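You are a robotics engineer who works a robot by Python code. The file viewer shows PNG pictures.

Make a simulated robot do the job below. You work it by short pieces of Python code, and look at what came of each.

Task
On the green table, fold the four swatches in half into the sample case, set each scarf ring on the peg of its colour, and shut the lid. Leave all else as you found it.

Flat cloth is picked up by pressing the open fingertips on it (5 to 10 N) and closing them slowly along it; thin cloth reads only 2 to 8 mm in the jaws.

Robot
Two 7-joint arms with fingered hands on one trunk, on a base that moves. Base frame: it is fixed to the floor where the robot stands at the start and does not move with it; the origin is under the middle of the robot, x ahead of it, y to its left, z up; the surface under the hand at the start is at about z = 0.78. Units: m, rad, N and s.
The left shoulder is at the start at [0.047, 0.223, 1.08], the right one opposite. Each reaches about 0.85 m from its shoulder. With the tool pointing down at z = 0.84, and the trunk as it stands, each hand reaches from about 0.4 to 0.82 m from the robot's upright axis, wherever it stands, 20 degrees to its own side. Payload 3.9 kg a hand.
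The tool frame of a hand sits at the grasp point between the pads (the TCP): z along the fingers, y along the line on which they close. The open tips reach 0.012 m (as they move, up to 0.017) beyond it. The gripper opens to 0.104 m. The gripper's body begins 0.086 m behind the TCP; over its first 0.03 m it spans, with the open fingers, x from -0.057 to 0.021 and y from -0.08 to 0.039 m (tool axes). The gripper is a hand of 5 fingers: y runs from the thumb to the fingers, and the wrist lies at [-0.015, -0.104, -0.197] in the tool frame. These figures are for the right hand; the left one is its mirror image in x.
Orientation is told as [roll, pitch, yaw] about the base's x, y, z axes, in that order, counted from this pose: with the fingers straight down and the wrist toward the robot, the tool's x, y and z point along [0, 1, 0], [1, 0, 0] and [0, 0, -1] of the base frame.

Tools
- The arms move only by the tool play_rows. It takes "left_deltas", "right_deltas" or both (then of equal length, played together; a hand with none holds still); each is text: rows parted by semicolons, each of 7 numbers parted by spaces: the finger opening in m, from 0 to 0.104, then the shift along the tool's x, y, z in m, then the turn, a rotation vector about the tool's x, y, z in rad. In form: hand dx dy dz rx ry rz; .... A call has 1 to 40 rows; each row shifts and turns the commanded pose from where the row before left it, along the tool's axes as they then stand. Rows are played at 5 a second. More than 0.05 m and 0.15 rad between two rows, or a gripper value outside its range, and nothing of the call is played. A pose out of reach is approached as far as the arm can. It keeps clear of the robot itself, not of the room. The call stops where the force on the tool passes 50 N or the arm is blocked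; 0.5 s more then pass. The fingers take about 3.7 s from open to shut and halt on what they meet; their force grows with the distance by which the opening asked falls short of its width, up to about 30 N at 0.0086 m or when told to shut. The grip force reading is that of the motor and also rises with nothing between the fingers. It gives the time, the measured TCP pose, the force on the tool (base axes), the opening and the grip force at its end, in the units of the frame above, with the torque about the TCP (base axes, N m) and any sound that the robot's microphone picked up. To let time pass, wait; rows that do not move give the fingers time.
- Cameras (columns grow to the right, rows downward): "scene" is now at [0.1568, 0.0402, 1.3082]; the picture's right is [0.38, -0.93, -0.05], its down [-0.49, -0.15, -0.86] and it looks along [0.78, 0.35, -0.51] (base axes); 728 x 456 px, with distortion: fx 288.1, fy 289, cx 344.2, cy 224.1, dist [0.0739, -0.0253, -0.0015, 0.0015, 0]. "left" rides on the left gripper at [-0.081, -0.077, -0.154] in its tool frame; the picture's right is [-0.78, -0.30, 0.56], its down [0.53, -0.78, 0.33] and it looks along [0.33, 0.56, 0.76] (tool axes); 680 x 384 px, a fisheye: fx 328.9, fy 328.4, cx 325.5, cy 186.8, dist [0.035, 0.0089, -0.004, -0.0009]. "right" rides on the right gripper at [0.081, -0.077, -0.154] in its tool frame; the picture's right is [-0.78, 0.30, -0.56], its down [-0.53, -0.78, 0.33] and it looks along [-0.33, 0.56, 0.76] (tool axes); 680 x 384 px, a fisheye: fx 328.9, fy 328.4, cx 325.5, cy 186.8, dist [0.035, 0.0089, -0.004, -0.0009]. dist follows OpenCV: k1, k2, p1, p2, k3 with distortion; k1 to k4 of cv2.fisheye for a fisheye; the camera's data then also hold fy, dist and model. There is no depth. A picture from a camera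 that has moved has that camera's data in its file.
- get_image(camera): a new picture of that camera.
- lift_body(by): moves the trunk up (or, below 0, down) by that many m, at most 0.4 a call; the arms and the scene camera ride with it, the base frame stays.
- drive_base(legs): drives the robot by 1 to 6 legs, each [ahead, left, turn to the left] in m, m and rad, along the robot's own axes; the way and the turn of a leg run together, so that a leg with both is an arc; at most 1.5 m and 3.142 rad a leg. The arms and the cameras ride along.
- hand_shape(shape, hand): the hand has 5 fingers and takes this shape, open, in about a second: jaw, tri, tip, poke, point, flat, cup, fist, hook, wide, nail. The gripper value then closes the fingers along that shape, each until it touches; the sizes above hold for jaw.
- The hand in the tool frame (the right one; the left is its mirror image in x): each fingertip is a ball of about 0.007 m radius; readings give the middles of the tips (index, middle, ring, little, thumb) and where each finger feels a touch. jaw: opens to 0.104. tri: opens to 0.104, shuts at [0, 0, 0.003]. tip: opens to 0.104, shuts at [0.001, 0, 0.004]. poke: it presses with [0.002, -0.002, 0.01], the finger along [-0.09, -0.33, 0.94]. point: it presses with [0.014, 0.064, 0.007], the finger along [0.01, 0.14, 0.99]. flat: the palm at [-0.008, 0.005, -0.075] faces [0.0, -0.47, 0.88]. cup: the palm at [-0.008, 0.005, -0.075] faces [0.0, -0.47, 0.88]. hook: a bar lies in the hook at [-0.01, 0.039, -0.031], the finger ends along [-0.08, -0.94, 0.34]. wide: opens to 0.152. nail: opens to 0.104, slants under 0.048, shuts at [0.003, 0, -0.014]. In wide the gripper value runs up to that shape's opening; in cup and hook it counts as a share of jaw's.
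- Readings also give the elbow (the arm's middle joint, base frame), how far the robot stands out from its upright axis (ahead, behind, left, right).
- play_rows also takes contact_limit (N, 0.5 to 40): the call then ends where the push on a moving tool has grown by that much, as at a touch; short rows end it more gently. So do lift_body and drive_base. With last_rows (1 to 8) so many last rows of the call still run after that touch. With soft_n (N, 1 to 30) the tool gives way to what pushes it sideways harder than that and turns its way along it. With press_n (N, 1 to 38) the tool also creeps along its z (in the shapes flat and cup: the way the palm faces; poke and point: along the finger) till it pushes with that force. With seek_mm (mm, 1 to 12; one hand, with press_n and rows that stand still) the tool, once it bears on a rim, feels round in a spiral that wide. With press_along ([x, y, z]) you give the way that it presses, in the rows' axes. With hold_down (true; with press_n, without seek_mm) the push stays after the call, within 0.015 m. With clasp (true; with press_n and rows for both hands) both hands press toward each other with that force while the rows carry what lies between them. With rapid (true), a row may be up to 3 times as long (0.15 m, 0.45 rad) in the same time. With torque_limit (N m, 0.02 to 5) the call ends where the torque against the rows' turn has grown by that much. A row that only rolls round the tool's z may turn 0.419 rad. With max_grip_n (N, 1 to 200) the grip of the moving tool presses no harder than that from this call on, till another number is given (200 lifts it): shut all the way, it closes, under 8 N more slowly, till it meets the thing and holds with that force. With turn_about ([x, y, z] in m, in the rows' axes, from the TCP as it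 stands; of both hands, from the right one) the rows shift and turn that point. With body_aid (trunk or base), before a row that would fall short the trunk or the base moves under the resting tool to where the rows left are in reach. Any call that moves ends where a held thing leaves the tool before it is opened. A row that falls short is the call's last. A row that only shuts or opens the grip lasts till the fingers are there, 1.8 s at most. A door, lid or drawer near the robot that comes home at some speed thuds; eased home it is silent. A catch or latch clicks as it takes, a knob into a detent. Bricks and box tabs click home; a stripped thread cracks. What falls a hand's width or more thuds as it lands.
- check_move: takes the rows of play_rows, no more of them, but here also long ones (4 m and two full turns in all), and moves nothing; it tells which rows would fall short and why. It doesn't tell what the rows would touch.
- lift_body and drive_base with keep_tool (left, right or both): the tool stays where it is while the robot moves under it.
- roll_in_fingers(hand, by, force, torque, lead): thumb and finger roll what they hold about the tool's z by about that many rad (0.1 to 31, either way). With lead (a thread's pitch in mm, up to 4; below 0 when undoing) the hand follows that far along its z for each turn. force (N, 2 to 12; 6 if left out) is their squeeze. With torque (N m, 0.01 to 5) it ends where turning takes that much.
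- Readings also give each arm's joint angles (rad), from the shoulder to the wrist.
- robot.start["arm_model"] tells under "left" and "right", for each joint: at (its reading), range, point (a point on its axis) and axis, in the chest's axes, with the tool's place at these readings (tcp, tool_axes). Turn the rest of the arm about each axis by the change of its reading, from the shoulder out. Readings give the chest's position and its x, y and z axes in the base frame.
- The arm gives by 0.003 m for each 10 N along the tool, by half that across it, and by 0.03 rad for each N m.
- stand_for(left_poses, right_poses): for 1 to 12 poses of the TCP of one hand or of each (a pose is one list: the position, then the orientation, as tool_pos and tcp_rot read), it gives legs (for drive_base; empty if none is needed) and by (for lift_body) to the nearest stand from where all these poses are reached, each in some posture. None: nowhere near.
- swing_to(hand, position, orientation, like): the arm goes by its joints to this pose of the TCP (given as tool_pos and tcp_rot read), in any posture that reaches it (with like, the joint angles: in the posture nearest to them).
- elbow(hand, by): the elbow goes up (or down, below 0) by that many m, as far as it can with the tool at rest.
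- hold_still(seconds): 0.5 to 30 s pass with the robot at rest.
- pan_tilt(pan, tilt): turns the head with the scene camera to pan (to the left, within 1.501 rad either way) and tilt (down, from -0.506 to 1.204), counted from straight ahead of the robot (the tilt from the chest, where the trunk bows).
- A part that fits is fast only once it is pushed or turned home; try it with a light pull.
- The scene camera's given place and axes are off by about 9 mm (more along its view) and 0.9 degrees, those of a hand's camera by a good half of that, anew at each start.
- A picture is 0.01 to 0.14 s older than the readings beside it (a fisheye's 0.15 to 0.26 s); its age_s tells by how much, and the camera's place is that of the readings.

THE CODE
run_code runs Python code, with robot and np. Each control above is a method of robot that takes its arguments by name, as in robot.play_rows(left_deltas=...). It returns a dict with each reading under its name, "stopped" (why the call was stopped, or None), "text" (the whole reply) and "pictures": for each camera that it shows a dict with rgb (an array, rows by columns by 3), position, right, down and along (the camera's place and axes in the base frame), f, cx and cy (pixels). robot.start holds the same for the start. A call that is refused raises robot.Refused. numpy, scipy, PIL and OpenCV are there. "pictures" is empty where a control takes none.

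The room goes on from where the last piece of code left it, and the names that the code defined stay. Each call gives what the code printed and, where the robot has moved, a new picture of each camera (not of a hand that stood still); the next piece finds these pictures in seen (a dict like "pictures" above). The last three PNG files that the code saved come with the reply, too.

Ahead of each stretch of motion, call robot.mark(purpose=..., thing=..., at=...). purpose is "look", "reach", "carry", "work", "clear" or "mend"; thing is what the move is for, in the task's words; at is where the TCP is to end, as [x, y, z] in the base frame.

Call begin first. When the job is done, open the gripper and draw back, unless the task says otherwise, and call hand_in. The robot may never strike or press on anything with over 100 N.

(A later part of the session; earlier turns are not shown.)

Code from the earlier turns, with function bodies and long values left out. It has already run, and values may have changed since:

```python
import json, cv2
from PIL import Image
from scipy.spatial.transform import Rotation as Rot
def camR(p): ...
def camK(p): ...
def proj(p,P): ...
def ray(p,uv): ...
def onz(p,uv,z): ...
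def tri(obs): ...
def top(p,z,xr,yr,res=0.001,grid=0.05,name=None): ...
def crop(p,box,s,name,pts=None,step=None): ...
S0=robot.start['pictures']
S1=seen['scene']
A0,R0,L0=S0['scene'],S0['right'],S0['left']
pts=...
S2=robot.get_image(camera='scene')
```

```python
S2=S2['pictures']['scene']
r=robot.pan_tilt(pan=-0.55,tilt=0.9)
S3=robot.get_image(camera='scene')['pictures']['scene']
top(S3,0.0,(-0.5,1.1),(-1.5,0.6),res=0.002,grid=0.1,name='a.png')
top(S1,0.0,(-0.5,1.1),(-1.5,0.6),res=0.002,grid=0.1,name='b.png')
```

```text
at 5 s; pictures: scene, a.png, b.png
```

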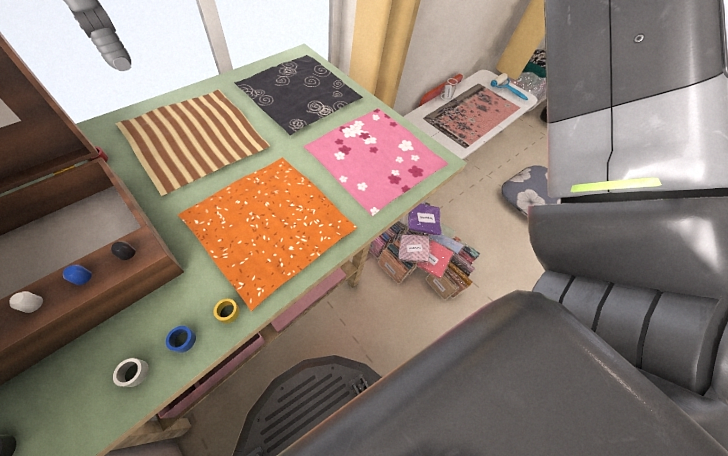

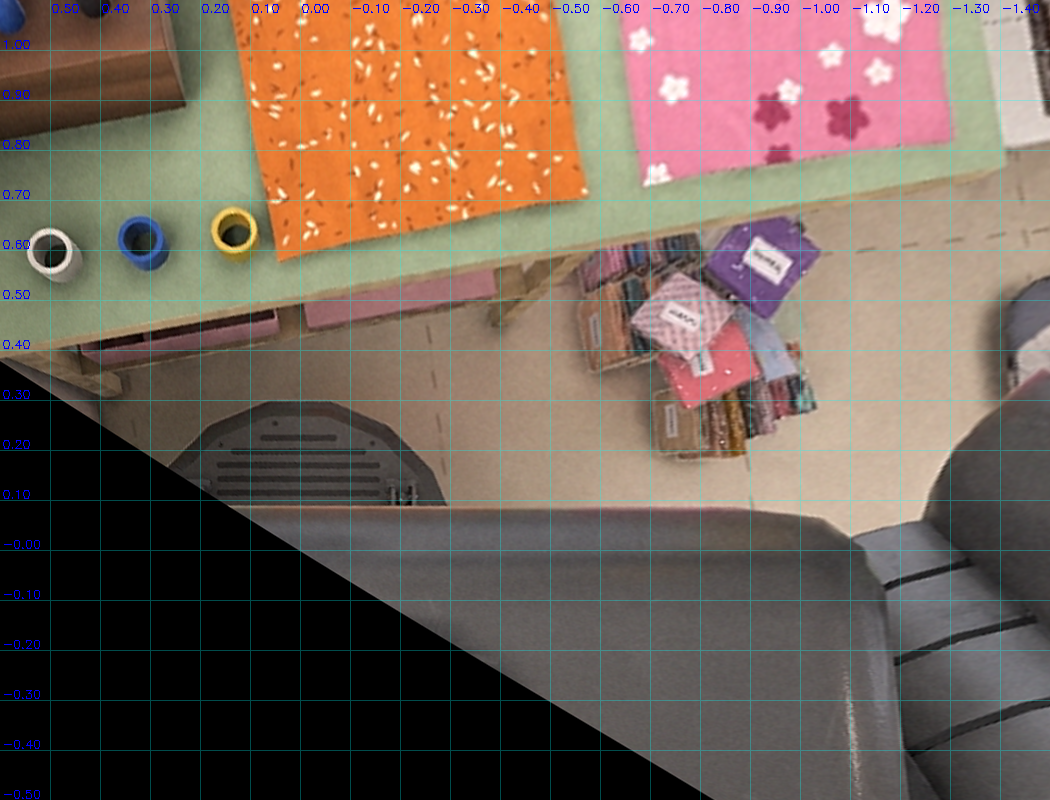

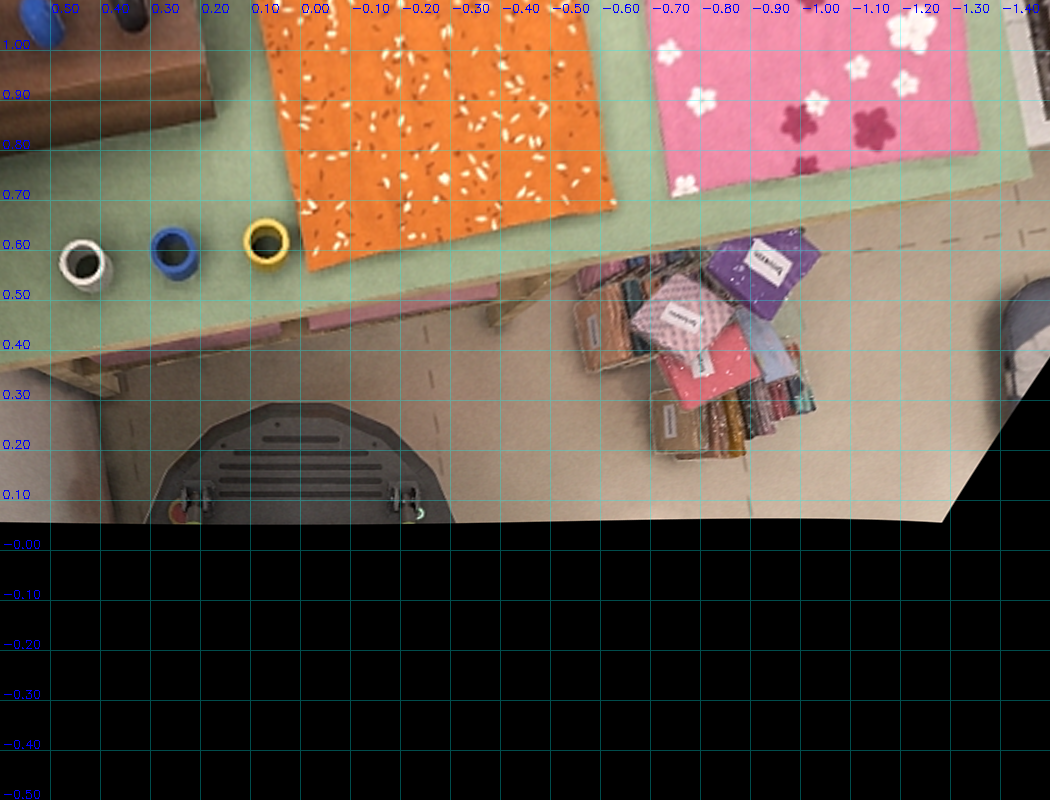

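```python
from scipy.optimize import least_squares
def rdpose(r,h):
    R0_=np.array([[0,1,0],[1,0,0],[0,0,-1.]])  # columns = tool axes at zero
    return np.array(r[h+'_tool_pos'],float), Rot.from_euler('xyz',r[h+'_tcp_rot']).as_matrix()@R0_
for p,n in((A0,'scene'),(S1,'scene'),(S2,'scene'),(S3,'scene'),(R0,'right'),(L0,'left')): p['name']=n
CAL={'scene':np.zeros(6),'left':np.zeros(6),'right':np.zeros(6)}
def cor(p,c=None):
    c=CAL[p['name']] if c is None else c
    R=camR(p); q=dict(p)
    q['position']=np.array(p['position'])+c[:3]@R
    R2=Rot.from_rotvec(c[3:]).as_matrix().T@R
    q['right'],q['down'],q['along']=R2
    return q
def automatch(ref,others,z,xr,yr,maxn=60,half=18,srch=22,mask=None,thr=0.8):
    res=0.001
    T=[cv2.cvtColor(top(cor(p),z,xr,yr,res,grid=0),cv2.COLOR_RGB2GRAY).astype(np.float32) for p in [ref]+others]
    T=[cv2.GaussianBlur(t,(0,0),1.5) for t in T]
    cs=cv2.goodFeaturesToTrack(T[0],maxn,0.03,22,mask=mask,blockSize=15).reshape(-1,2)
    out=[]
    W=lambda c,r:[xr[1]-r*res,yr[1]-c*res,z]
    for c,r in cs.astype(int):
        if min(c,r)<half+srch or r+half+srch>=T[0].shape[0] or c+half+srch>=T[0].shape[1]: continue
        t=T[0][r-half:r+half+1,c-half:c+half+1]
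        o=[(ref,proj(cor(ref),W(c,r))[0])]
        for p,I in zip(others,T[1:]):
            m=cv2.matchTemplate(I[r-half-srch:r+half+srch+1,c-half-srch:c+half+srch+1],t,cv2.TM_CCOEFF_NORMED)
            _,v,_,(a,b)=cv2.minMaxLoc(m)
            if v<thr or min(a,b)<1 or max(a,b)>2*srch-1: continue
            da=0.5*(m[b,a-1]-m[b,a+1])/(m[b,a-1]-2*m[b,a]+m[b,a+1]); db=0.5*(m[b-1,a]-m[b+1,a])/(m[b-1,a]-2*m[b,a]+m[b+1,a])
            o.append((p,proj(cor(p),W(c+a+da-srch,r+b+db-srch))[0]))
        if len(o)>1: out.append(o)
    return out
xr=(0.25,0.95);yr=(-0.55,0.15)
def polymask(polys,xr,yr,res=0.001):
    m=np.zeros((len(np.arange(xr[1],xr[0],-res)),len(np.arange(yr[1],yr[0],-res))),np.uint8)
    for P in polys: cv2.fillPoly(m,[np.array([[(yr[1]-y)/res,(xr[1]-x)/res] for x,y in P],np.int32)],255)
    return m
polys=[[(0.53,0.03),(0.57,-0.18),(0.35,-0.23),(0.31,-0.02)],[(0.59,-0.25),(0.62,-0.47),(0.39,-0.5),(0.36,-0.28)],[(0.87,-0.2),(0.9,-0.43),(0.68,-0.46),(0.64,-0.24)]]
AM=automatch(S1,[A0,S2,S3,R0,L0],0.79,xr,yr,maxn=150,mask=polymask(polys,xr,yr))
print(len(AM),[sum(any(q is p for q,_ in o) for o in AM) for p in (A0,S2,S3,R0,L0)])
st=robot.start
def tipw(r,h,i):
    P,R=rdpose(r,h); return P+R@np.array(r[h+'_fingertips'][i])
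TL,TR=tipw(st,'left',4),tipw(st,'right',4)
ims=[]
for p,T in((A0,TL),(S1,TL),(S2,TL),(L0,TL),(R0,TL),(A0,TR),(S1,TR),(S3,TR),(R0,TR),(L0,tipw(st,'left',0)),(R0,tipw(st,'right',0))):
    u,v=proj(p,T)[0]; print(p['name'],round(u,1),round(v,1))
    x0,y0=int(u)-25,int(v)-25
    im=cv2.copyMakeBorder(p['rgb'],50,50,50,50,cv2.BORDER_CONSTANT)[y0+50:y0+100,x0+50:x0+100]
    c=cv2.resize(im,None,fx=6,fy=6,interpolation=cv2.INTER_CUBIC)
    rad=0.007*p['f']/np.linalg.norm(T-p['position'])*6
    cv2.circle(c,(int((u-x0+.5)*6),int((v-y0+.5)*6)),int(rad),(0,255,0),1); ims.append(c)
ims.append(ims[0]*0)
Image.fromarray(np.vstack([np.hstack(ims[i:i+4]) for i in(0,4,8)])).save('a.png')
crop(S2,(320,110,580,380),4,'b.png'); crop(S3,(0,110,270,410),4,'c.png')
```

```text
105 [75, 45, 105, 53, 24]
scene 333.2 244.5
scene 185.2 94.4
scene 485.4 91.2
left 360.4 343.2
right 88.6 56.1
scene 513.9 282.2
scene 361.0 75.9
scene 104.9 69.7
right 290.4 344.5
left 308.7 167.4
right 341.6 167.5
at 5 s; pictures: a.png, b.png, c.png
```

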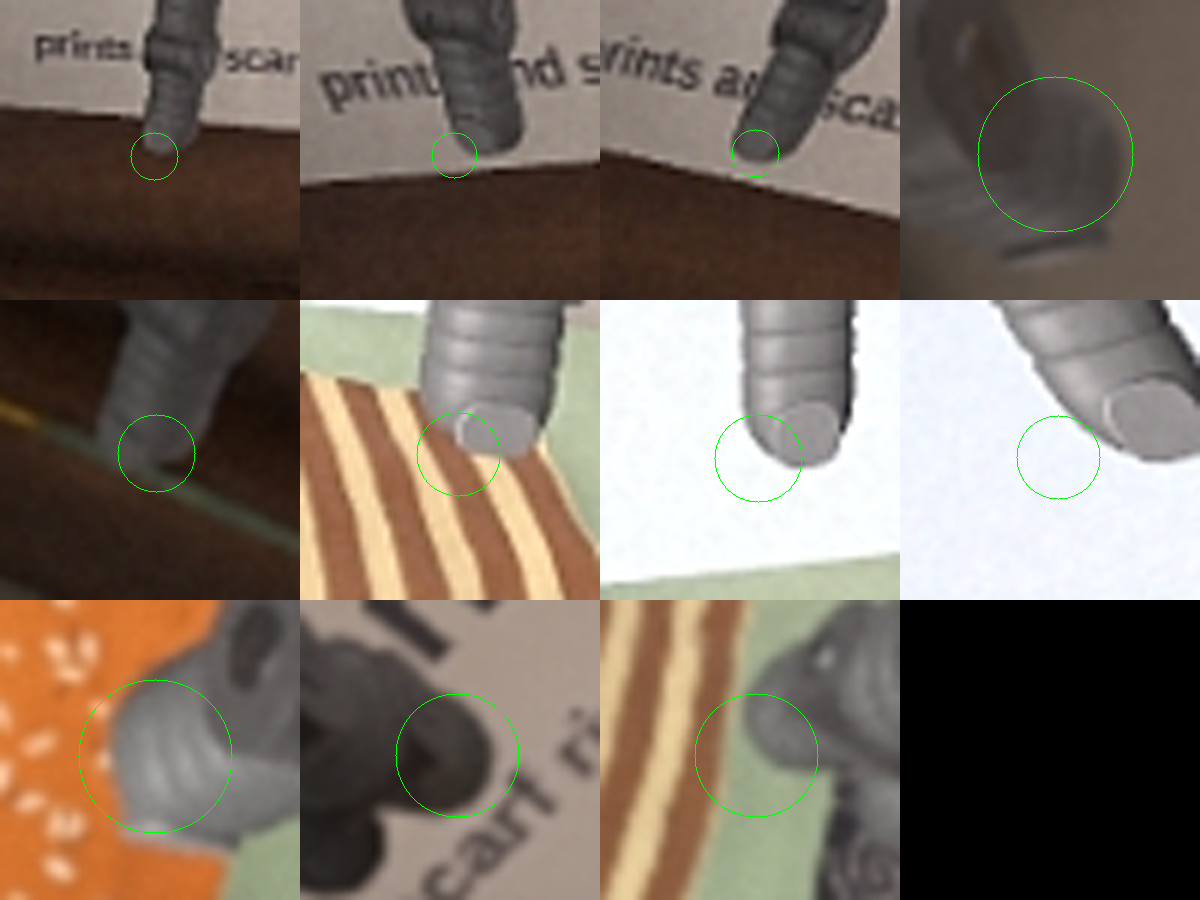

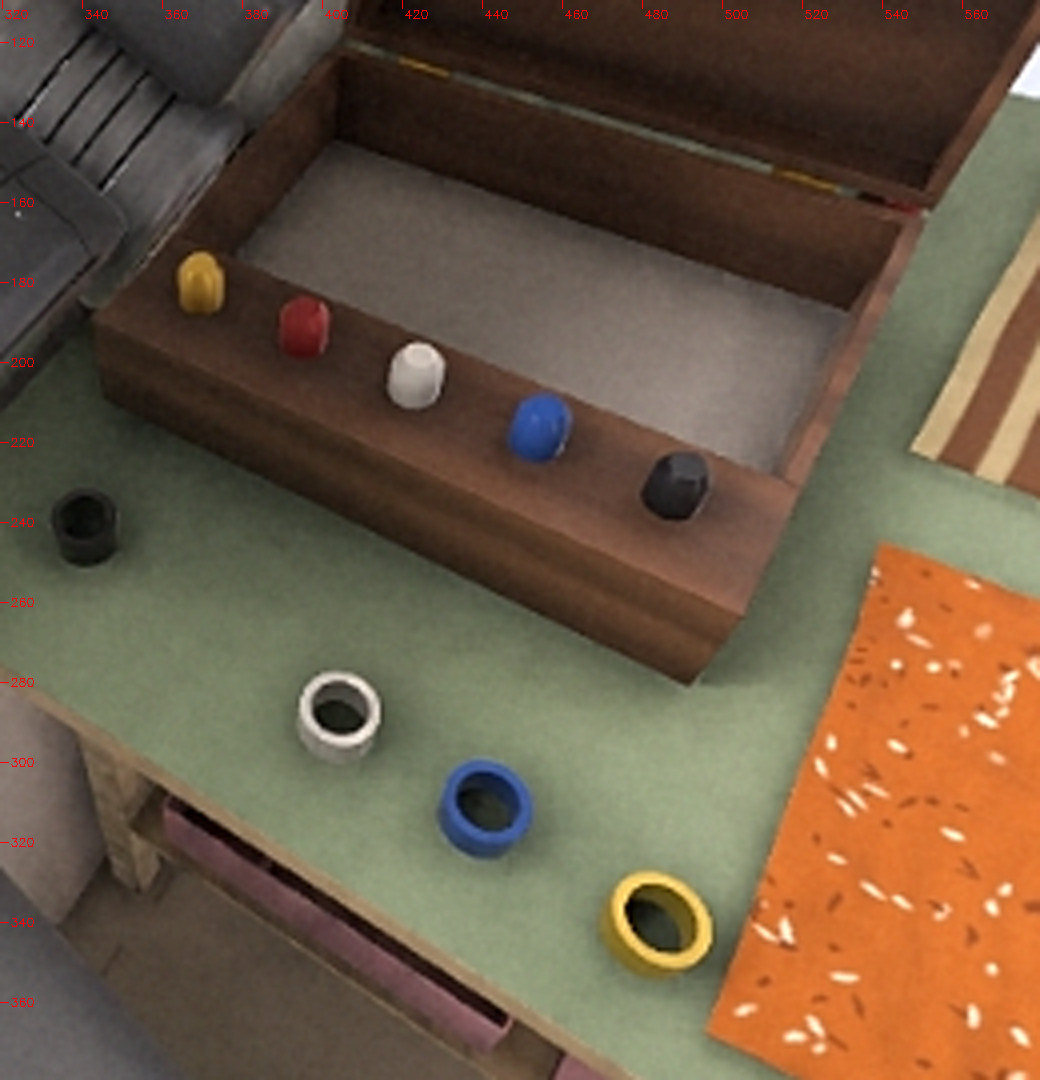

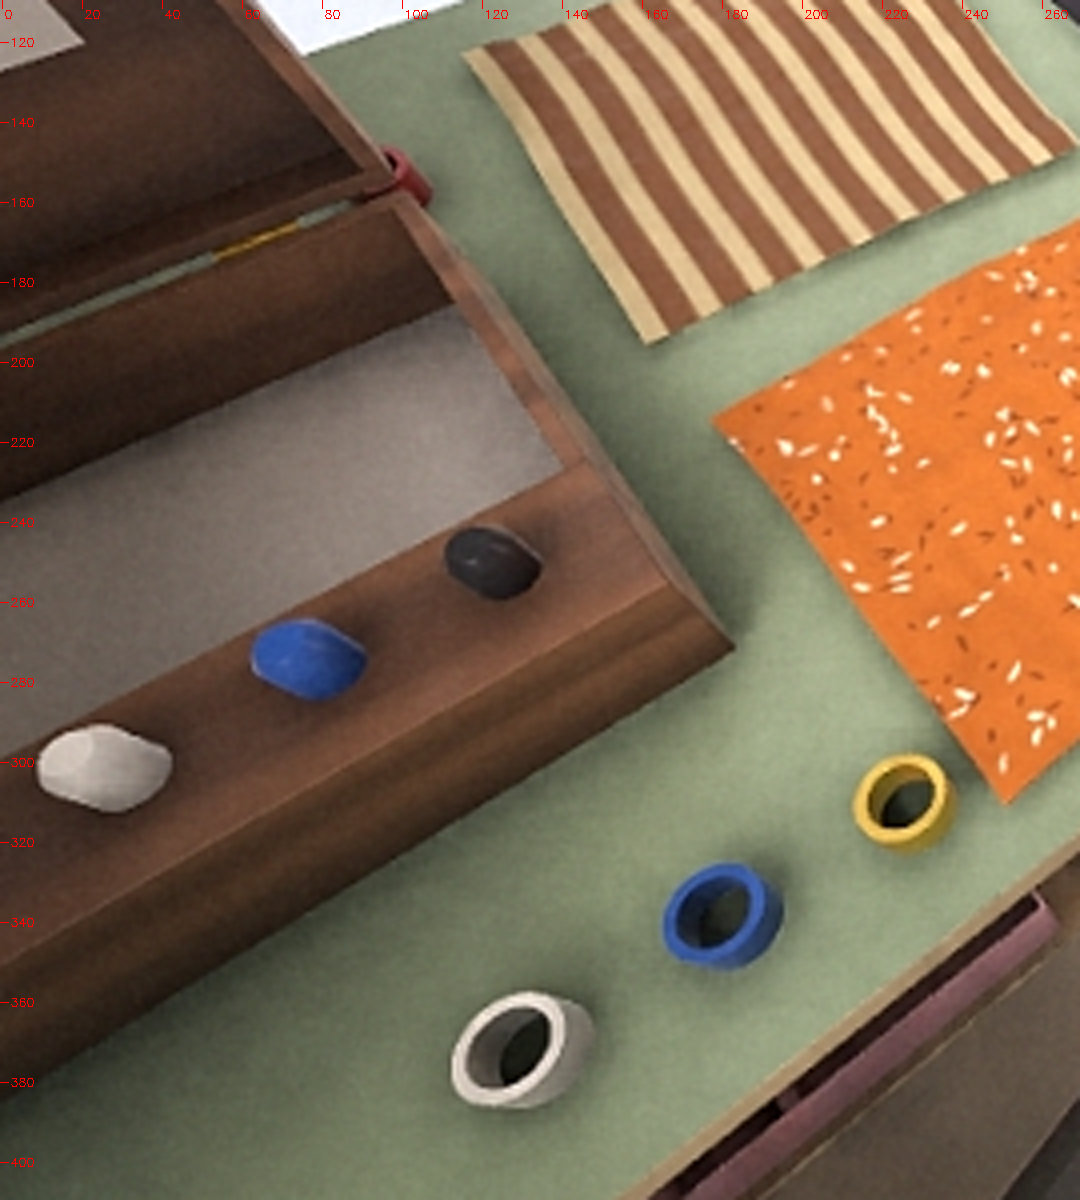

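```python
from scipy.sparse import lil_matrix
def cp(x0,y0,s,X,Y): return (x0+X/s-0.5,y0+Y/s-0.5)
b2=lambda X,Y:(S2,cp(320,110,4,X,Y)); b3=lambda X,Y:(S3,cp(0,110,4,X,Y))
pts['str_nl']+=[b2(910,451),b3(648,344)]
pts['str_fl']+=[b3(462,53)]
pts['or_fl']+=[b2(879,543),b3(711,420)]
pts['or_nl']+=[b2(706,1031),b3(1008,804)]
pts['case_frt']+=[b2(745,615),b3(673,584)]
pts['case_frb']+=[b2(692,685),b3(735,648)]
pts['case_flt']+=[b2(93,316)]
pts['floor_bl']+=[b2(335,139)]
pts['shelf_br']+=[b2(780,479),b3(563,469)]
pts['ring_w']+=[b2(339,709),b3(509,1050)]
pts['ring_b']+=[b2(487,798),b3(712,915)]
pts['ring_y']+=[b2(660,918),b3(902,800)]
pts['label_br']+=[b3(85,42)]
pts['case_inbr']=[b2(900,221),b3(392,205),(L0,cp(400,80,6,462,583)),(S1,cp(260,90,10,325,452))]
pts['ring_k']=[b2(85,514),(S1,cp(70,110,3,240,596)),(A0,cp(200,140,4,120,1172))]
KN=[(TL,0.002,[(A0,(335.5,240.3)),(S1,(191.5,89.9)),(S2,(486.2,88.2)),(R0,(86.8,52.3))]),
    (TR,0.002,[(A0,(518.4,275.2)),(S1,(367.7,69.6)),(S3,(118.6,61.9))])]
def BA(tracks,known=(),flat=(),zt=None,verbose=True):
    # tracks: list of obs lists ; flat: indices that lie on the common cloth plane
    allt=list(tracks)+[k[2] for k in known]; n=len(allt)
    X0=np.array([tri([(cor(p),uv) for p,uv in o])[0] if i not in flat else onz(cor(o[0][0]),o[0][1],0.79)[0] for i,o in enumerate(tracks)]+[k[0] for k in known])
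    names=['scene','left','right']; imgs={}
    for i,o in enumerate(allt):
        for p,uv in o: imgs.setdefault(id(p),[p,[],[]]); imgs[id(p)][1].append(i); imgs[id(p)][2].append(uv)
    sig={'scene':np.array([.004,.004,.008,.009,.009,.009]),'left':np.array([.0025,.0025,.004,.005,.005,.005])}; sig['right']=sig['left']
    flat=list(flat); m=len(imgs); G=19+6*m
    def f(x):
        X=x[G:].reshape(-1,3); out=[]
        for j,(p,ix,uv) in enumerate(imgs.values()):
            k=names.index(p['name']); out.append(((proj(cor(p,x[6*k:6*k+6]+x[19+6*j:25+6*j]),X[ix])-np.array(uv))/0.6).ravel())
        for k,nm in enumerate(names): out.append(x[6*k:6*k+6]/sig[nm])
        out.append((x[19:G].reshape(-1,6)/np.array([.0006]*3+[.0012]*3)).ravel())
        out.append((X[flat,2]-x[18])/0.002)
        for j,kk in enumerate(known): out.append((X[len(tracks)+j]-kk[0])/kk[1])
        out.append([(x[18]-(zt[0] if zt else 0.785))/(zt[1] if zt else 0.02)])
        return np.concatenate(out)
    x0=np.r_[np.concatenate([CAL[k] for k in names]),0.79,np.zeros(6*m),X0.ravel()]
    x=x0.copy()
    for it in range(12):
        r=f(x); J=np.zeros((len(r),len(x)))
        for k in range(G):
            d=x.copy(); d[k]+=1e-6; J[:,k]=(f(d)-r)/1e-6
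        own=[]
        for p,ix,uv in imgs.values(): own+=list(np.repeat(ix,2))
        own+=[-1]*(18+6*m)+flat+list(np.repeat(np.arange(len(tracks),n),3))+[-1]; own=np.array(own); ok=own>=0
        for a in range(3):
            d=x.copy(); d[G+a::3]+=1e-6; g=(f(d)-r)/1e-6
            J[np.where(ok)[0],G+3*own[ok]+a]=g[ok]
        no=sum(2*len(v[1]) for v in imgs.values())
        w=np.ones(len(r)); w[:no]=1/np.sqrt(1+(r[:no]/2)**2)
        H=(J*w[:,None]).T@(J*w[:,None]); x-=np.linalg.solve(H+1e-3*np.eye(len(x)),(J*w[:,None]).T@(r*w))
    sd=np.sqrt(np.diag(np.linalg.inv(H+1e-3*np.eye(len(x)))))
    for k,nm in enumerate(names):
        CAL[nm]=x[6*k:6*k+6].copy()
        if verbose: print(nm,CAL[nm],sd[6*k:6*k+6])
    if verbose: print('plane',x[18],sd[18],'med px',np.median(abs(r[:no]))*0.6)
    return x[G:].reshape(-1,3)
keys=list(pts); tr=[pts[k] for k in keys]+AM
X=BA(tr,KN,flat=range(len(keys),len(tr)))
for k,P in zip(keys,X): print(k,P,tri([(cor(p),uv) for p,uv in pts[k]])[1])
print(X[-2]-TL,X[-1]-TR)
```

```text
scene [-0.0052  0.008  -0.0042  0.0022  0.0003 -0.0073] [0.0008 0.001  0.001  0.0015 0.0018 0.0017]
left [-0.0001 -0.002   0.0002  0.0002  0.0004  0.0039] [0.0014 0.0015 0.0018 0.003  0.0033 0.0025]
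right [-0.0004  0.0027  0.0033 -0.0001 -0.0031  0.0033] [0.0013 0.0014 0.0012 0.0027 0.0025 0.0022]
plane 0.7861365062345113 0.002415273853330032 med px 0.08590450387893611
str_nl [0.585  0.0617 0.7849] [0.0014, 0.0009, 0.0006, 0.0011, 0.0008, 0.0009]
str_fl [0.8257 0.0951 0.7873] [0.0009, 0.0002, 0.0001, 0.0004, 0.0004]
str_nr [ 0.6174 -0.1722  0.7931] [0.0006, 0.0006]
or_fl [0.5281 0.0479 0.7846] [0.0013, 0.0005, 0.0002, 0.0012, 0.0014, 0.0003]
or_nl [ 0.2914 -0.0016  0.7868] [0.001, 0.0006, 0.0012, 0.0016]
case_brt [0.6557 0.1167 0.848 ] [0.0008, 0.0022, 0.0014, 0.0004]
case_frt [0.411  0.0699 0.8448] [0.0008, 0.0016, 0.001, 0.0002, 0.0014, 0.0016]
case_frb [0.4087 0.0694 0.7864] [0.0008, 0.0009, 0.0011, 0.0008]
case_flt [0.3512 0.3691 0.8515] [0.0018, 0.0022, 0.0025]
case_blt [0.6066 0.4319 0.8304] [0.0044, 0.002, 0.0038]
floor_bl [0.5953 0.4147 0.7849] [0.0015, 0.0013, 0.0011, 0.0012]
shelf_br [0.4782 0.0907 0.8464] [0.0008, 0.0005, 0.0005, 0.0009, 0.001, 0.0001]
label_br [0.7006 0.1801 0.9136] [0.0009, 0.0005, 0.0006, 0.0001]
label_tr [0.7209 0.1842 1.0141] [0.0001, 0.0001]
blackpeg [0.4395 0.1172 0.8672] [0.0005, 0.0009, 0.0005, 0.0012]
ring_w [0.2919 0.1652 0.8003] [0.0003, 0.0003, 0.0009, 0.0004]
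ring_b [0.3016 0.099  0.801 ] [0.0006, 0.001, 0.0019, 0.0006]
ring_y [0.3086 0.03   0.8003] [0.0005, 0.0007, 0.0011, 0.0012]
handle_r [0.7321 0.2498 1.1105] [0.0001, 0.0001]
case_inbr [0.6464 0.122  0.8482] [0.0029, 0.0014, 0.0006, 0.001]
ring_k [0.2841 0.3134 0.8035] [0.003, 0.0025, 0.0015]
[ 0.0002  0.0016 -0.0006] [-0.0017  0.0001  0.0006]
at 5 s; pictures: none, as the robot has not moved
```

```python
TH=np.radians(11.0)
RT=Rot.from_euler('z',TH).as_matrix()
def W(P): return np.array(P,float)@RT.T      # table axes -> base
def U(P): return np.array(P,float)@RT        # base -> table axes
def T(p,c=True):
    q=cor(p) if c else dict(p)
    q=dict(q)
    for k in('position','right','down','along'): q[k]=U(q[k])
    return q
for k,P in zip(keys,X): print(k,U(P))
top(T(S1),0.785,(0.22,0.92),(-0.65,0.4),name='a.png')
top(T(S3),0.785,(0.22,0.92),(-0.65,0.4),name='b.png')
top(T(S1),0.847,(0.35,0.72),(-0.05,0.38),res=0.0005,name='c.png')
c=robot.check_move(left_deltas='0.06 -0.2 -0.15 0.15 0 0 0')
print(c)
```

```text
str_nl [ 0.5861 -0.0511  0.7849]
str_fl [ 0.8287 -0.0641  0.7873]
str_nr [ 0.5732 -0.2868  0.7931]
or_fl [ 0.5275 -0.0538  0.7846]
or_nl [ 0.2857 -0.0572  0.7868]
case_brt [ 0.6659 -0.0105  0.848 ]
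case_frt [ 0.4168 -0.0098  0.8448]
case_frb [ 0.4144 -0.0098  0.7864]
case_flt [0.4151 0.2953 0.8515]
case_blt [0.6778 0.3082 0.8304]
floor_bl [0.6635 0.2935 0.7849]
shelf_br [ 0.4867 -0.0022  0.8464]
label_br [0.7221 0.0431 0.9136]
label_tr [0.7428 0.0432 1.0141]
blackpeg [0.4538 0.0312 0.8672]
ring_w [0.318  0.1065 0.8003]
ring_b [0.3149 0.0396 0.801 ]
ring_y [ 0.3087 -0.0294  0.8003]
handle_r [0.7663 0.1055 1.1105]
case_inbr [ 0.6578 -0.0036  0.8482]
ring_k [0.3386 0.2534 0.8035]
{'stopped': None, 'text': 'every row is in reach\nleft fingertips at the last pose, as now bent (base frame): [[0.489, 0.018, 0.873], [0.49, 0.035, 0.872], [0.491, 0.052, 0.876], [0.488, 0.067, 0.895], [0.372, 0.023, 0.874]]', 'every row is in reach': '', 'left fingertips at the last pose, as now bent (base frame)': [[0.489, 0.018, 0.873], [0.49, 0.035, 0.872], [0.491, 0.052, 0.876], [0.488, 0.067, 0.895], [0.372, 0.023, 0.874]], 'pictures': {}}
at 5 s; pictures: scene, a.png, b.png, c.png
```

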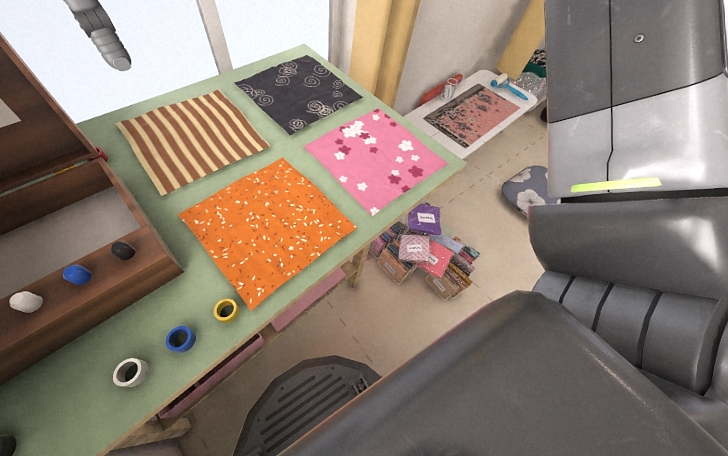

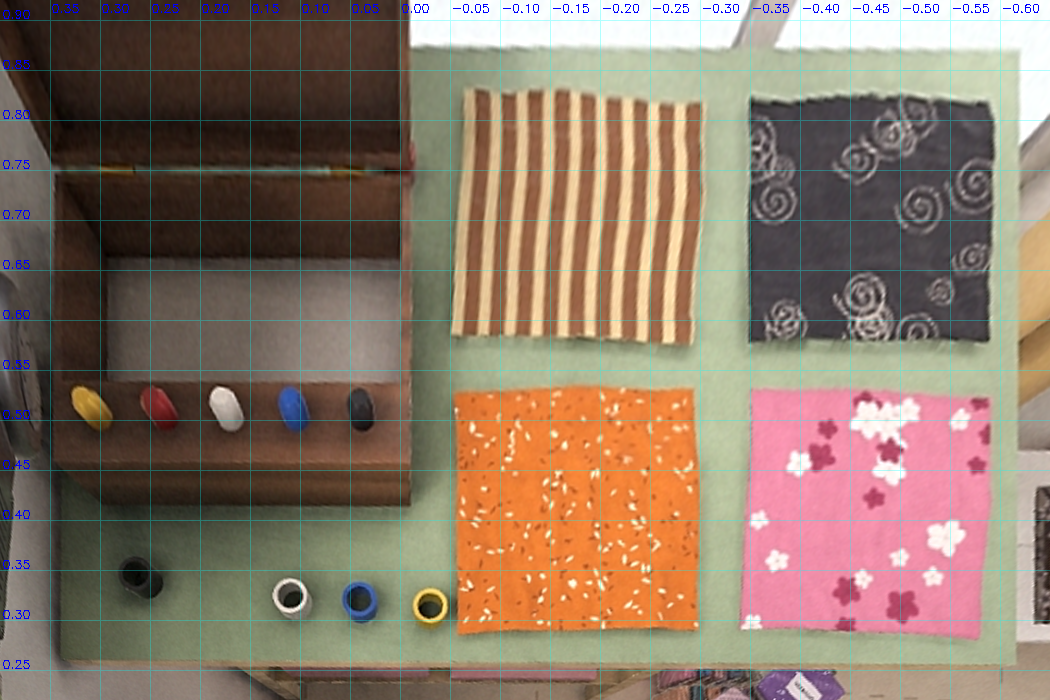

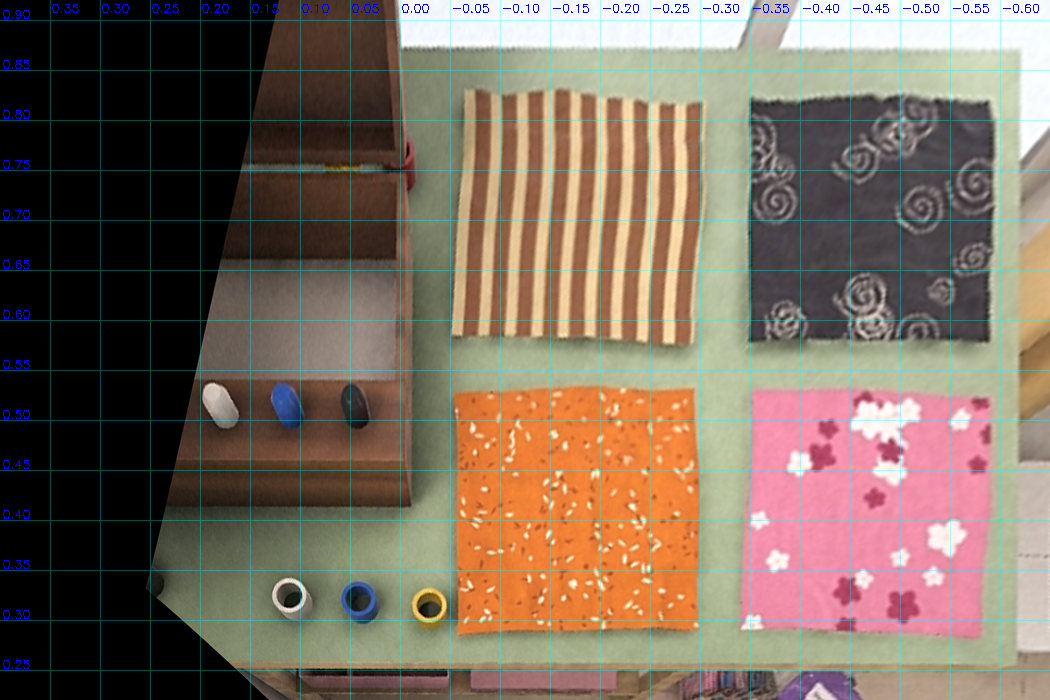

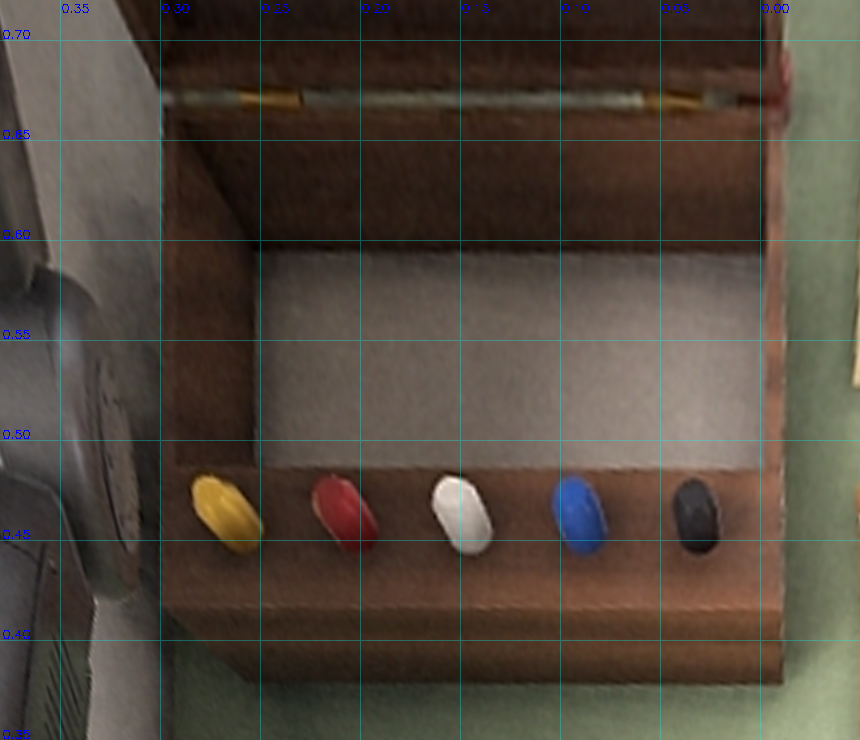

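```python
AMD=st['arm_model']
RZ0=np.array([[0,1,0],[1,0,0],[0,0,-1.]])
def fk(h,q,full=False):
    m=AMD[h]; R=np.eye(3); t=np.zeros(3); P=[];A=[]
    for i in range(7):
        p=np.array(m['point'][i]);a=np.array(m['axis'][i]);a=a/np.linalg.norm(a)
        P.append(R@p+t);A.append(R@a)
        Ri=Rot.from_rotvec(a*(q[i]-m['at'][i])).as_matrix()
        t=R@(p-Ri@p)+t; R=R@Ri
    tcp=R@np.array(m['tcp'])+t; Rt=R@np.array(m['tool_axes']).T
    return (tcp,Rt,np.array(P),np.array(A)) if full else (tcp,Rt)
def chest(r): return np.array(r['chest position']),np.array(r['chest axes']).T
C0,CR0=chest(st)
for h in('left','right'):
    t,R,P,A=fk(h,st[h+'_joint angles'],True)
    print(h,C0+CR0@t,(CR0@R).round(3)); print((C0+P@CR0.T))
    print('upper',np.linalg.norm(P[3]-P[1]),'fore',np.linalg.norm(P[5]-P[3]),'wrist in tool',R.T@(P[5]-t),'j7 axis',R.T@A[6])
def ik(h,p,R,q0,qn=None,it=60,kn=0.0):
    q=np.array(q0,float); lo,hi=np.array(AMD[h]['range']).T
    for _ in range(it):
        t,Rt,P,A=fk(h,q,True)
        e=np.r_[p-t,0.3*Rot.from_matrix(R@Rt.T).as_rotvec()]
        if np.linalg.norm(e)<2e-4 and kn==0: break
        J=np.vstack([np.cross(A,t-P).T,0.3*A.T])
        free=np.ones(7)
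        for _2 in range(2):
            Jf=J*free; Ji=Jf.T@np.linalg.inv(Jf@Jf.T+2e-4*np.eye(6)); dq=Ji@e
            if kn: dq+=kn*(np.eye(7)-Ji@Jf)@((qn-q)*free)
            hit=((q+dq<lo)|(q+dq>hi)); 
            if not (hit&(free>0)).any(): break
            free[hit&((q<=lo+1e-6)|(q>=hi-1e-6))]=0
        dq*=min(1,0.3/max(abs(dq).max(),1e-9)); q=np.clip(q+dq,lo,hi)
    t,Rt=fk(h,q); return q,np.linalg.norm(np.r_[p-t,0.3*Rot.from_matrix(R@Rt.T).as_rotvec()])
def ori(yaw=0,pitch=0,roll=0):
    # table axes, degrees; pitch>0: fingers point away from the wrist side ; roll>0: top of the hand leans to the right
    return Rot.from_euler('z',yaw,degrees=True).as_matrix()@Rot.from_euler('y',-pitch,degrees=True).as_matrix()@Rot.from_euler('x',roll,degrees=True).as_matrix()@RZ0
def chestT(stand,dz=0):
    Rb=Rot.from_euler('z',stand[2],degrees=True).as_matrix()
    return np.array([stand[0],stand[1],dz])+Rb@(C0-np.array([-0.0012,0.0006,0])),Rb@CR0
def family(h,p,R,stand,q0,dz=0):
    C,CR=chestT(stand,dz); pc=CR.T@(np.array(p)-C); Rc=CR.T@R
    q,e=ik(h,pc,Rc,q0,it=150)
    if e>1e-3: return []
    lo,hi=np.array(AMD[h]['range']).T; out=[]
    for sg in(1,-1):
        qq=q.copy(); prev=None; L=[]
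        for k in range(40):
            t,Rt,P,A=fk(h,qq,True); L.append((qq.copy(),C+CR@P[3]))
            J=np.vstack([np.cross(A,t-P).T,A.T]); n=np.linalg.svd(J)[2][-1]
            if prev is None: n=n*sg*np.sign(n[2])
            elif n@prev<0: n=-n
            prev=n; q2=qq+0.2*n
            if (q2<lo).any() or (q2>hi).any(): break
            qq,e=ik(h,pc,Rc,q2)
            if e>1e-3: break
        out=(L[::-1] if sg==1 else out+L[1:])
    return out
qL,qR=st['left_joint angles'],st['right_joint angles']
def show(h,p,R,stand,dz=0,q0=None):
    F=family(h,p,R,stand,q0 if q0 is not None else (qL if h=='left' else qR),dz)
    print(h,p,stand,len(F))
    for q,e in F[::max(1,len(F)//6)]+F[-1:]: print('   ',q.round(2),e.round(3))
for stand in[(0,-0.2,0),(0.04,-0.25,12)]:
    show('left',(0.53,0.23,0.81),ori(-15),stand); show('right',(0.53,0.055,0.81),ori(20),stand)
show('left',(0.41,-0.085,0.79),ori(-15),(0,-0.2,0)); show('right',(0.41,-0.265,0.79),ori(15),(0,-0.2,0))
```

```text
left [0.5795 0.2232 1.0263] [[-0.002  1.    -0.   ]
 [ 1.     0.002  0.   ]
 [ 0.001 -0.    -1.   ]]
[[0.0471 0.1536 1.0801]
 [0.0471 0.2231 1.08  ]
 [0.1305 0.261  1.0441]
 [0.3346 0.3428 0.9763]
 [0.3917 0.314  1.0516]
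 [0.4751 0.238  1.2235]
 [0.5082 0.2381 1.1796]]
upper 0.3282153266035463 fore 0.3030724171989706 wrist in tool [ 0.015  -0.1044 -0.1972] j7 axis [ 0.0001 -0.6018 -0.7986]
right [ 0.4343 -0.0134  1.1368] [[-0.001  1.    -0.   ]
 [ 1.     0.001 -0.001]
 [-0.001 -0.    -1.   ]]
[[ 0.0472 -0.1535  1.08  ]
 [ 0.0472 -0.223   1.0801]
 [ 0.1207 -0.2584  1.1349]
 [ 0.2966 -0.3224  1.2689]
 [ 0.3178 -0.2303  1.2981]
 [ 0.33   -0.0283  1.3341]
 [ 0.363  -0.0283  1.2902]]
upper 0.3282099795022798 fore 0.3030719554074014 wrist in tool [-0.0151 -0.1044 -0.1973] j7 axis [0.0001 0.6018 0.7987]
left (0.53, 0.23, 0.81) (0, -0.2, 0) 44
    [ 2.26  0.21  2.53  1.62 -1.47 -0.78 -2.1 ] [0.327 0.101 1.234]
    [ 1.69 -0.18  1.79  1.62 -0.91 -1.47 -1.8 ] [ 0.374 -0.018  1.073]
    [ 1.07 -0.08  1.02  1.62 -0.23 -1.85 -1.23] [0.319 0.014 0.895]
    [ 0.65  0.41  0.4   1.62  0.57 -1.73 -0.54] [0.213 0.16  0.831]
    [ 0.6   1.08 -0.3   1.62  1.19 -1.15 -0.08] [0.138 0.309 0.947]
    [ 1.32  1.33 -1.34  1.62  1.46 -0.79  0.03] [0.14  0.336 1.049]
    [ 2.16  1.26 -2.4   1.62  1.68 -0.54  0.03] [0.157 0.33  1.118]
    [ 2.26  1.22 -2.54  1.62  1.74 -0.49  0.01] [0.162 0.326 1.132]
right (0.53, 0.055, 0.81) (0, -0.2, 0) 4
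    [ 1.43 -0.39 -1.44  0.91 -2.45  1.23 -2.12] [ 0.334 -0.28   1.004]
    [ 1.51 -0.39 -1.56  0.91 -2.33  1.18 -2.06] [ 0.339 -0.281  1.023]
    [ 1.58 -0.39 -1.67  0.91 -2.21  1.13 -2.01] [ 0.341 -0.28   1.042]
    [ 1.65 -0.4  -1.79  0.91 -2.08  1.06 -1.97] [ 0.342 -0.278  1.061]
    [ 1.65 -0.4  -1.79  0.91 -2.08  1.06 -1.97] [ 0.342 -0.278  1.061]
left (0.53, 0.23, 0.81) (0.04, -0.25, 12) 42
    [ 2.15  0.05  2.52  1.47 -1.5  -0.9  -2.01] [0.33  0.069 1.207]
    [ 1.62 -0.27  1.69  1.47 -0.87 -1.52 -1.75] [ 0.368 -0.021  1.052]
    [ 1.07 -0.1   0.87  1.47 -0.14 -1.82 -1.21] [0.31  0.018 0.896]
    [ 0.77  0.42  0.18  1.47  0.67 -1.65 -0.58] [0.202 0.151 0.852]
    [ 0.95  0.98 -0.67  1.47  1.29 -1.12 -0.23] [0.133 0.269 0.961]
    [ 1.65  1.12 -1.73  1.47  1.68 -0.73 -0.19] [0.137 0.291 1.069]
    [ 2.16  0.96 -2.54  1.47  2.22 -0.42 -0.41] [0.167 0.272 1.153]
right (0.53, 0.055, 0.81) (0.04, -0.25, 12) 10
    [ 1.27 -0.29 -1.21  1.1  -2.75  1.47 -2.07] [ 0.387 -0.289  0.957]
    [ 1.34 -0.27 -1.32  1.1  -2.63  1.43 -1.99] [ 0.398 -0.294  0.976]
    [ 1.42 -0.26 -1.43  1.1  -2.51  1.39 -1.92] [ 0.406 -0.296  0.996]
    [ 1.5  -0.25 -1.54  1.1  -2.4   1.34 -1.85] [ 0.413 -0.297  1.018]
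    [ 1.58 -0.25 -1.66  1.1  -2.28  1.28 -1.79] [ 0.416 -0.295  1.04 ]
    [ 1.66 -0.26 -1.77  1.1  -2.17  1.21 -1.74] [ 0.416 -0.292  1.063]
    [ 1.74 -0.28 -1.89  1.1  -2.05  1.14 -1.69] [ 0.413 -0.287  1.085]
    [ 1.81 -0.31 -2.    1.1  -1.94  1.06 -1.65] [ 0.408 -0.28   1.106]
    [ 1.89 -0.35 -2.11  1.1  -1.82  0.98 -1.62] [ 0.399 -0.271  1.126]
    [ 1.96 -0.39 -2.22  1.1  -1.71  0.9  -1.6 ] [ 0.389 -0.261  1.143]
    [ 1.96 -0.39 -2.22  1.1  -1.71  0.9  -1.6 ] [ 0.389 -0.261  1.143]
left (0.41, -0.085, 0.79) (0, -0.2, 0) 25
    [ 0.23 -0.38 -0.07  2.32 -0.21 -1.8  -0.39] [ 0.099 -0.1    0.78 ]
    [ 0.32  0.08 -0.31  2.32  0.09 -1.83  0.13] [0.129 0.043 0.762]
    [ 0.53  0.49 -0.62  2.32  0.36 -1.72  0.61] [0.178 0.166 0.815]
    [ 0.9   0.77 -1.06  2.32  0.54 -1.53  1.  ] [0.229 0.237 0.909]
    [ 1.37  0.85 -1.58  2.32  0.62 -1.33  1.31] [0.267 0.256 1.005]
    [ 1.84  0.76 -2.1   2.32  0.63 -1.12  1.61] [0.297 0.236 1.104]
    [ 2.2   0.49 -2.52  2.32  0.55 -0.88  2.03] [0.315 0.167 1.206]
    [ 2.2   0.49 -2.52  2.32  0.55 -0.88  2.03] [0.315 0.167 1.206]
right (0.41, -0.265, 0.79) (0, -0.2, 0) 17
    [ 0.64  0.4  -0.8   2.27 -2.85  1.76 -2.41] [ 0.212 -0.537  0.819]
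    [ 0.83  0.53 -1.    2.27 -2.73  1.69 -2.19] [ 0.244 -0.575  0.864]
    [ 1.04  0.62 -1.23  2.27 -2.63  1.59 -2.  ] [ 0.272 -0.598  0.915]
    [ 1.27  0.66 -1.47  2.27 -2.56  1.49 -1.83] [ 0.295 -0.609  0.968]
    [ 1.5   0.65 -1.72  2.27 -2.51  1.37 -1.66] [ 0.314 -0.607  1.024]
    [ 1.73  0.6  -1.96  2.27 -2.48  1.25 -1.49] [ 0.329 -0.594  1.081]
    [ 1.94  0.5  -2.19  2.27 -2.46  1.11 -1.31] [ 0.337 -0.568  1.139]
    [ 2.12  0.36 -2.39  2.27 -2.48  0.97 -1.1 ] [ 0.338 -0.527  1.194]
    [ 2.26  0.19 -2.55  2.27 -2.55  0.83 -0.85] [ 0.331 -0.475  1.239]
    [ 2.26  0.19 -2.55  2.27 -2.55  0.83 -0.85] [ 0.331 -0.475  1.239]
at 5 s; pictures: none, as the robot has not moved
```

```python
from scipy.interpolate import PchipInterpolator, CubicSpline
from scipy.spatial.transform import Slerp
LAST=r
def pose(h,r=None):
    P,R=rdpose(r or LAST,h); return U(P),RT.T@R
def stand(r=None):
    x,y,a=(r or LAST)['robot x, y, heading']; p=U([x,y,0]); return np.array([p[0],p[1],np.degrees(a-TH)])
def ypr(R):
    a=Rot.from_matrix(R@RZ0.T).as_euler('ZYX',degrees=True); return np.array([a[0],-a[1],a[2]]).round(1)
def rep(r):
    global LAST; LAST=r
    print('t',r['t'],'stopped:',r['stopped'],'stand',stand().round(3),'chest',U(r['chest position']).round(3))
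    for h in('left','right'):
        p,R=pose(h)
        print(' ',h,p.round(4),ypr(R),'F',U(r[h+'_force']).round(1),'w',r[h+'_grip_width'],'gf',r[h+'_gripper_force'],'elbow',U(r[h+'_elbow']).round(3),'q',np.round(r[h+'_joint angles'],2))
    base={'t','stopped','text','pictures','robot x, y, heading','stands out','chest position','chest axes','head pan, tilt','trunk travel left (down, up)'}
    for k,v in r.items():
        if k not in base and not any(k==h+'_'+s for h in('left','right') for s in('tool_pos','tcp_rot','force','ft_torque','grip_width','gripper_force','shape','fingertips','joint angles','elbow')): print('  *',k,':',v)
    for l in r['text'].split('\n'):
        if ':' not in l: print('  #',l)
    return r
def drive(u,v,hd,**kw):
    s=stand(); th=np.radians(hd-s[2]); a=np.radians(s[2])
    d=np.array([[np.cos(a),np.sin(a)],[-np.sin(a),np.cos(a)]])@(np.array([u,v])-s[:2])
    if abs(th)>1e-3: d=np.linalg.solve(np.array([[np.sin(th),-(1-np.cos(th))],[1-np.cos(th),np.sin(th)]])/th,d)
    return rep(robot.drive_base(legs=[[float(d[0]),float(d[1]),float(th)]],**kw))
def mark(purpose,thing,at): robot.mark(purpose=purpose,thing=thing,at=[float(round(a,4)) for a in W(at)])
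def rows(h,poses):
    p,R=pose(h); out=[]
    for P,Q,g in poses:
        d=R.T@(np.array(P)-p); w=Rot.from_matrix(R.T@Q).as_rotvec()
        out.append('%.4f %.5f %.5f %.5f %.5f %.5f %.5f'%(g,*d,*w)); p,R=np.array(P),Q
    return '; '.join(out)
def args(L,Rr):
    k={}
    if L is not None: k['left_deltas']=rows('left',L)
    if Rr is not None: k['right_deltas']=rows('right',Rr)
    return k
def play(L=None,Rr=None,**kw): return rep(robot.play_rows(**args(L,Rr),**kw))
def check(L=None,Rr=None): 
    t=robot.check_move(**args(L,Rr))['text']; print(t); return t
def ease(n,a=0.3,b=0.3):
    t=(np.arange(400)+.5)/400; v=np.minimum(1,np.minimum(t/max(a,1e-6),(1-t)/max(b,1e-6))); s=np.r_[0,np.cumsum(v)]; s/=s[-1]
    return np.interp(np.arange(1,n+1)/n,np.linspace(0,1,401),s)
def traj(start,wps,n=None,vmax=0.04,wmax=0.12,a=0.3,b=0.3,knots=None):
    # start, wps: (pos,R,grip); smooth path through them
    A=[start]+list(wps); P=np.array([w[0] for w in A],float); Rs=Rot.from_matrix([w[1] for w in A]); G=np.array([w[2] for w in A])
    if knots is None:
        d=np.maximum(np.linalg.norm(np.diff(P,axis=0),axis=1)/vmax,(Rs[:-1].inv()*Rs[1:]).magnitude()/wmax)+1e-3
        knots=np.r_[0,np.cumsum(d)]
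    knots=np.array(knots,float)/knots[-1]
    f=PchipInterpolator(knots,P); rv=PchipInterpolator(knots,(Rs[0].inv()*Rs).as_rotvec())
    def make(n):
        s=np.clip(ease(n,a,b),0,1)
        return [(f(x),(Rs[0]*Rot.from_rotvec(rv(x))).as_matrix(),float(np.interp(x,knots,G))) for x in s]
    if n: return make(n)
    for n in range(2,80):
        o=make(n); B=[start]+o
        if max(np.linalg.norm(np.array(B[i+1][0])-B[i][0]) for i in range(n))<=vmax and max(Rot.from_matrix(B[i][1].T@B[i+1][1]).magnitude() for i in range(n))<=wmax: return o
def cur(h,g=None): return (*pose(h),LAST[h+'_grip_width'] if g is None else g)
def both(wl,wr,gl=None,gr=None,**kw):
    n=max(len(traj(cur('left',gl),wl,**kw)),len(traj(cur('right',gr),wr,**kw)))
    return traj(cur('left',gl),wl,n=n,**kw),traj(cur('right',gr),wr,n=n,**kw)
def snap(c):
    p=robot.get_image(camera=c)['pictures'][c]; p['name']=c; return p
mark('reach','orange swatch',(0.409,-0.088,0.80))
drive(0.0,-0.22,5)
rep(robot.pan_tilt(pan=0.0,tilt=0.85))
```

```text
t 6.9 stopped: None stand [-0.    -0.224  5.043] chest [ 0.011 -0.221  1.085]
  left [0.5611 0.0527 1.0244] [ 5.2 -0.2  0. ] F [-0.5 -0.   0. ] w 0.1036 gf 0.1 elbow [0.304 0.15  0.976] q [ 1.29  0.4  -0.37  1.67  0.57 -2.01  0.42]
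  right [ 0.4373 -0.1963  1.1356] [ 5.1 -0.2 -0. ] F [-0.2 -0.3 -0.2] w 0.1036 gf 0.0 elbow [ 0.325 -0.517  1.269] q [ 2.34  0.37 -1.46  1.78 -1.55  1.68 -1.73]
t 8.3 stopped: None stand [-0.    -0.224  5.043] chest [ 0.011 -0.22   1.085]
  left [0.5609 0.0535 1.0243] [ 5.2 -0.1  0. ] F [-0.5  0.1  0. ] w 0.1036 gf 0.0 elbow [0.304 0.15  0.976] q [ 1.29  0.4  -0.37  1.68  0.57 -2.01  0.42]
  right [ 0.437  -0.1956  1.1356] [ 5.1 -0.2 -0.1] F [ 0.1 -0.   0. ] w 0.1036 gf 0.0 elbow [ 0.325 -0.517  1.269] q [ 2.34  0.37 -1.46  1.78 -1.55  1.68 -1.73]
at 8 s; pictures: scene, right, left
```

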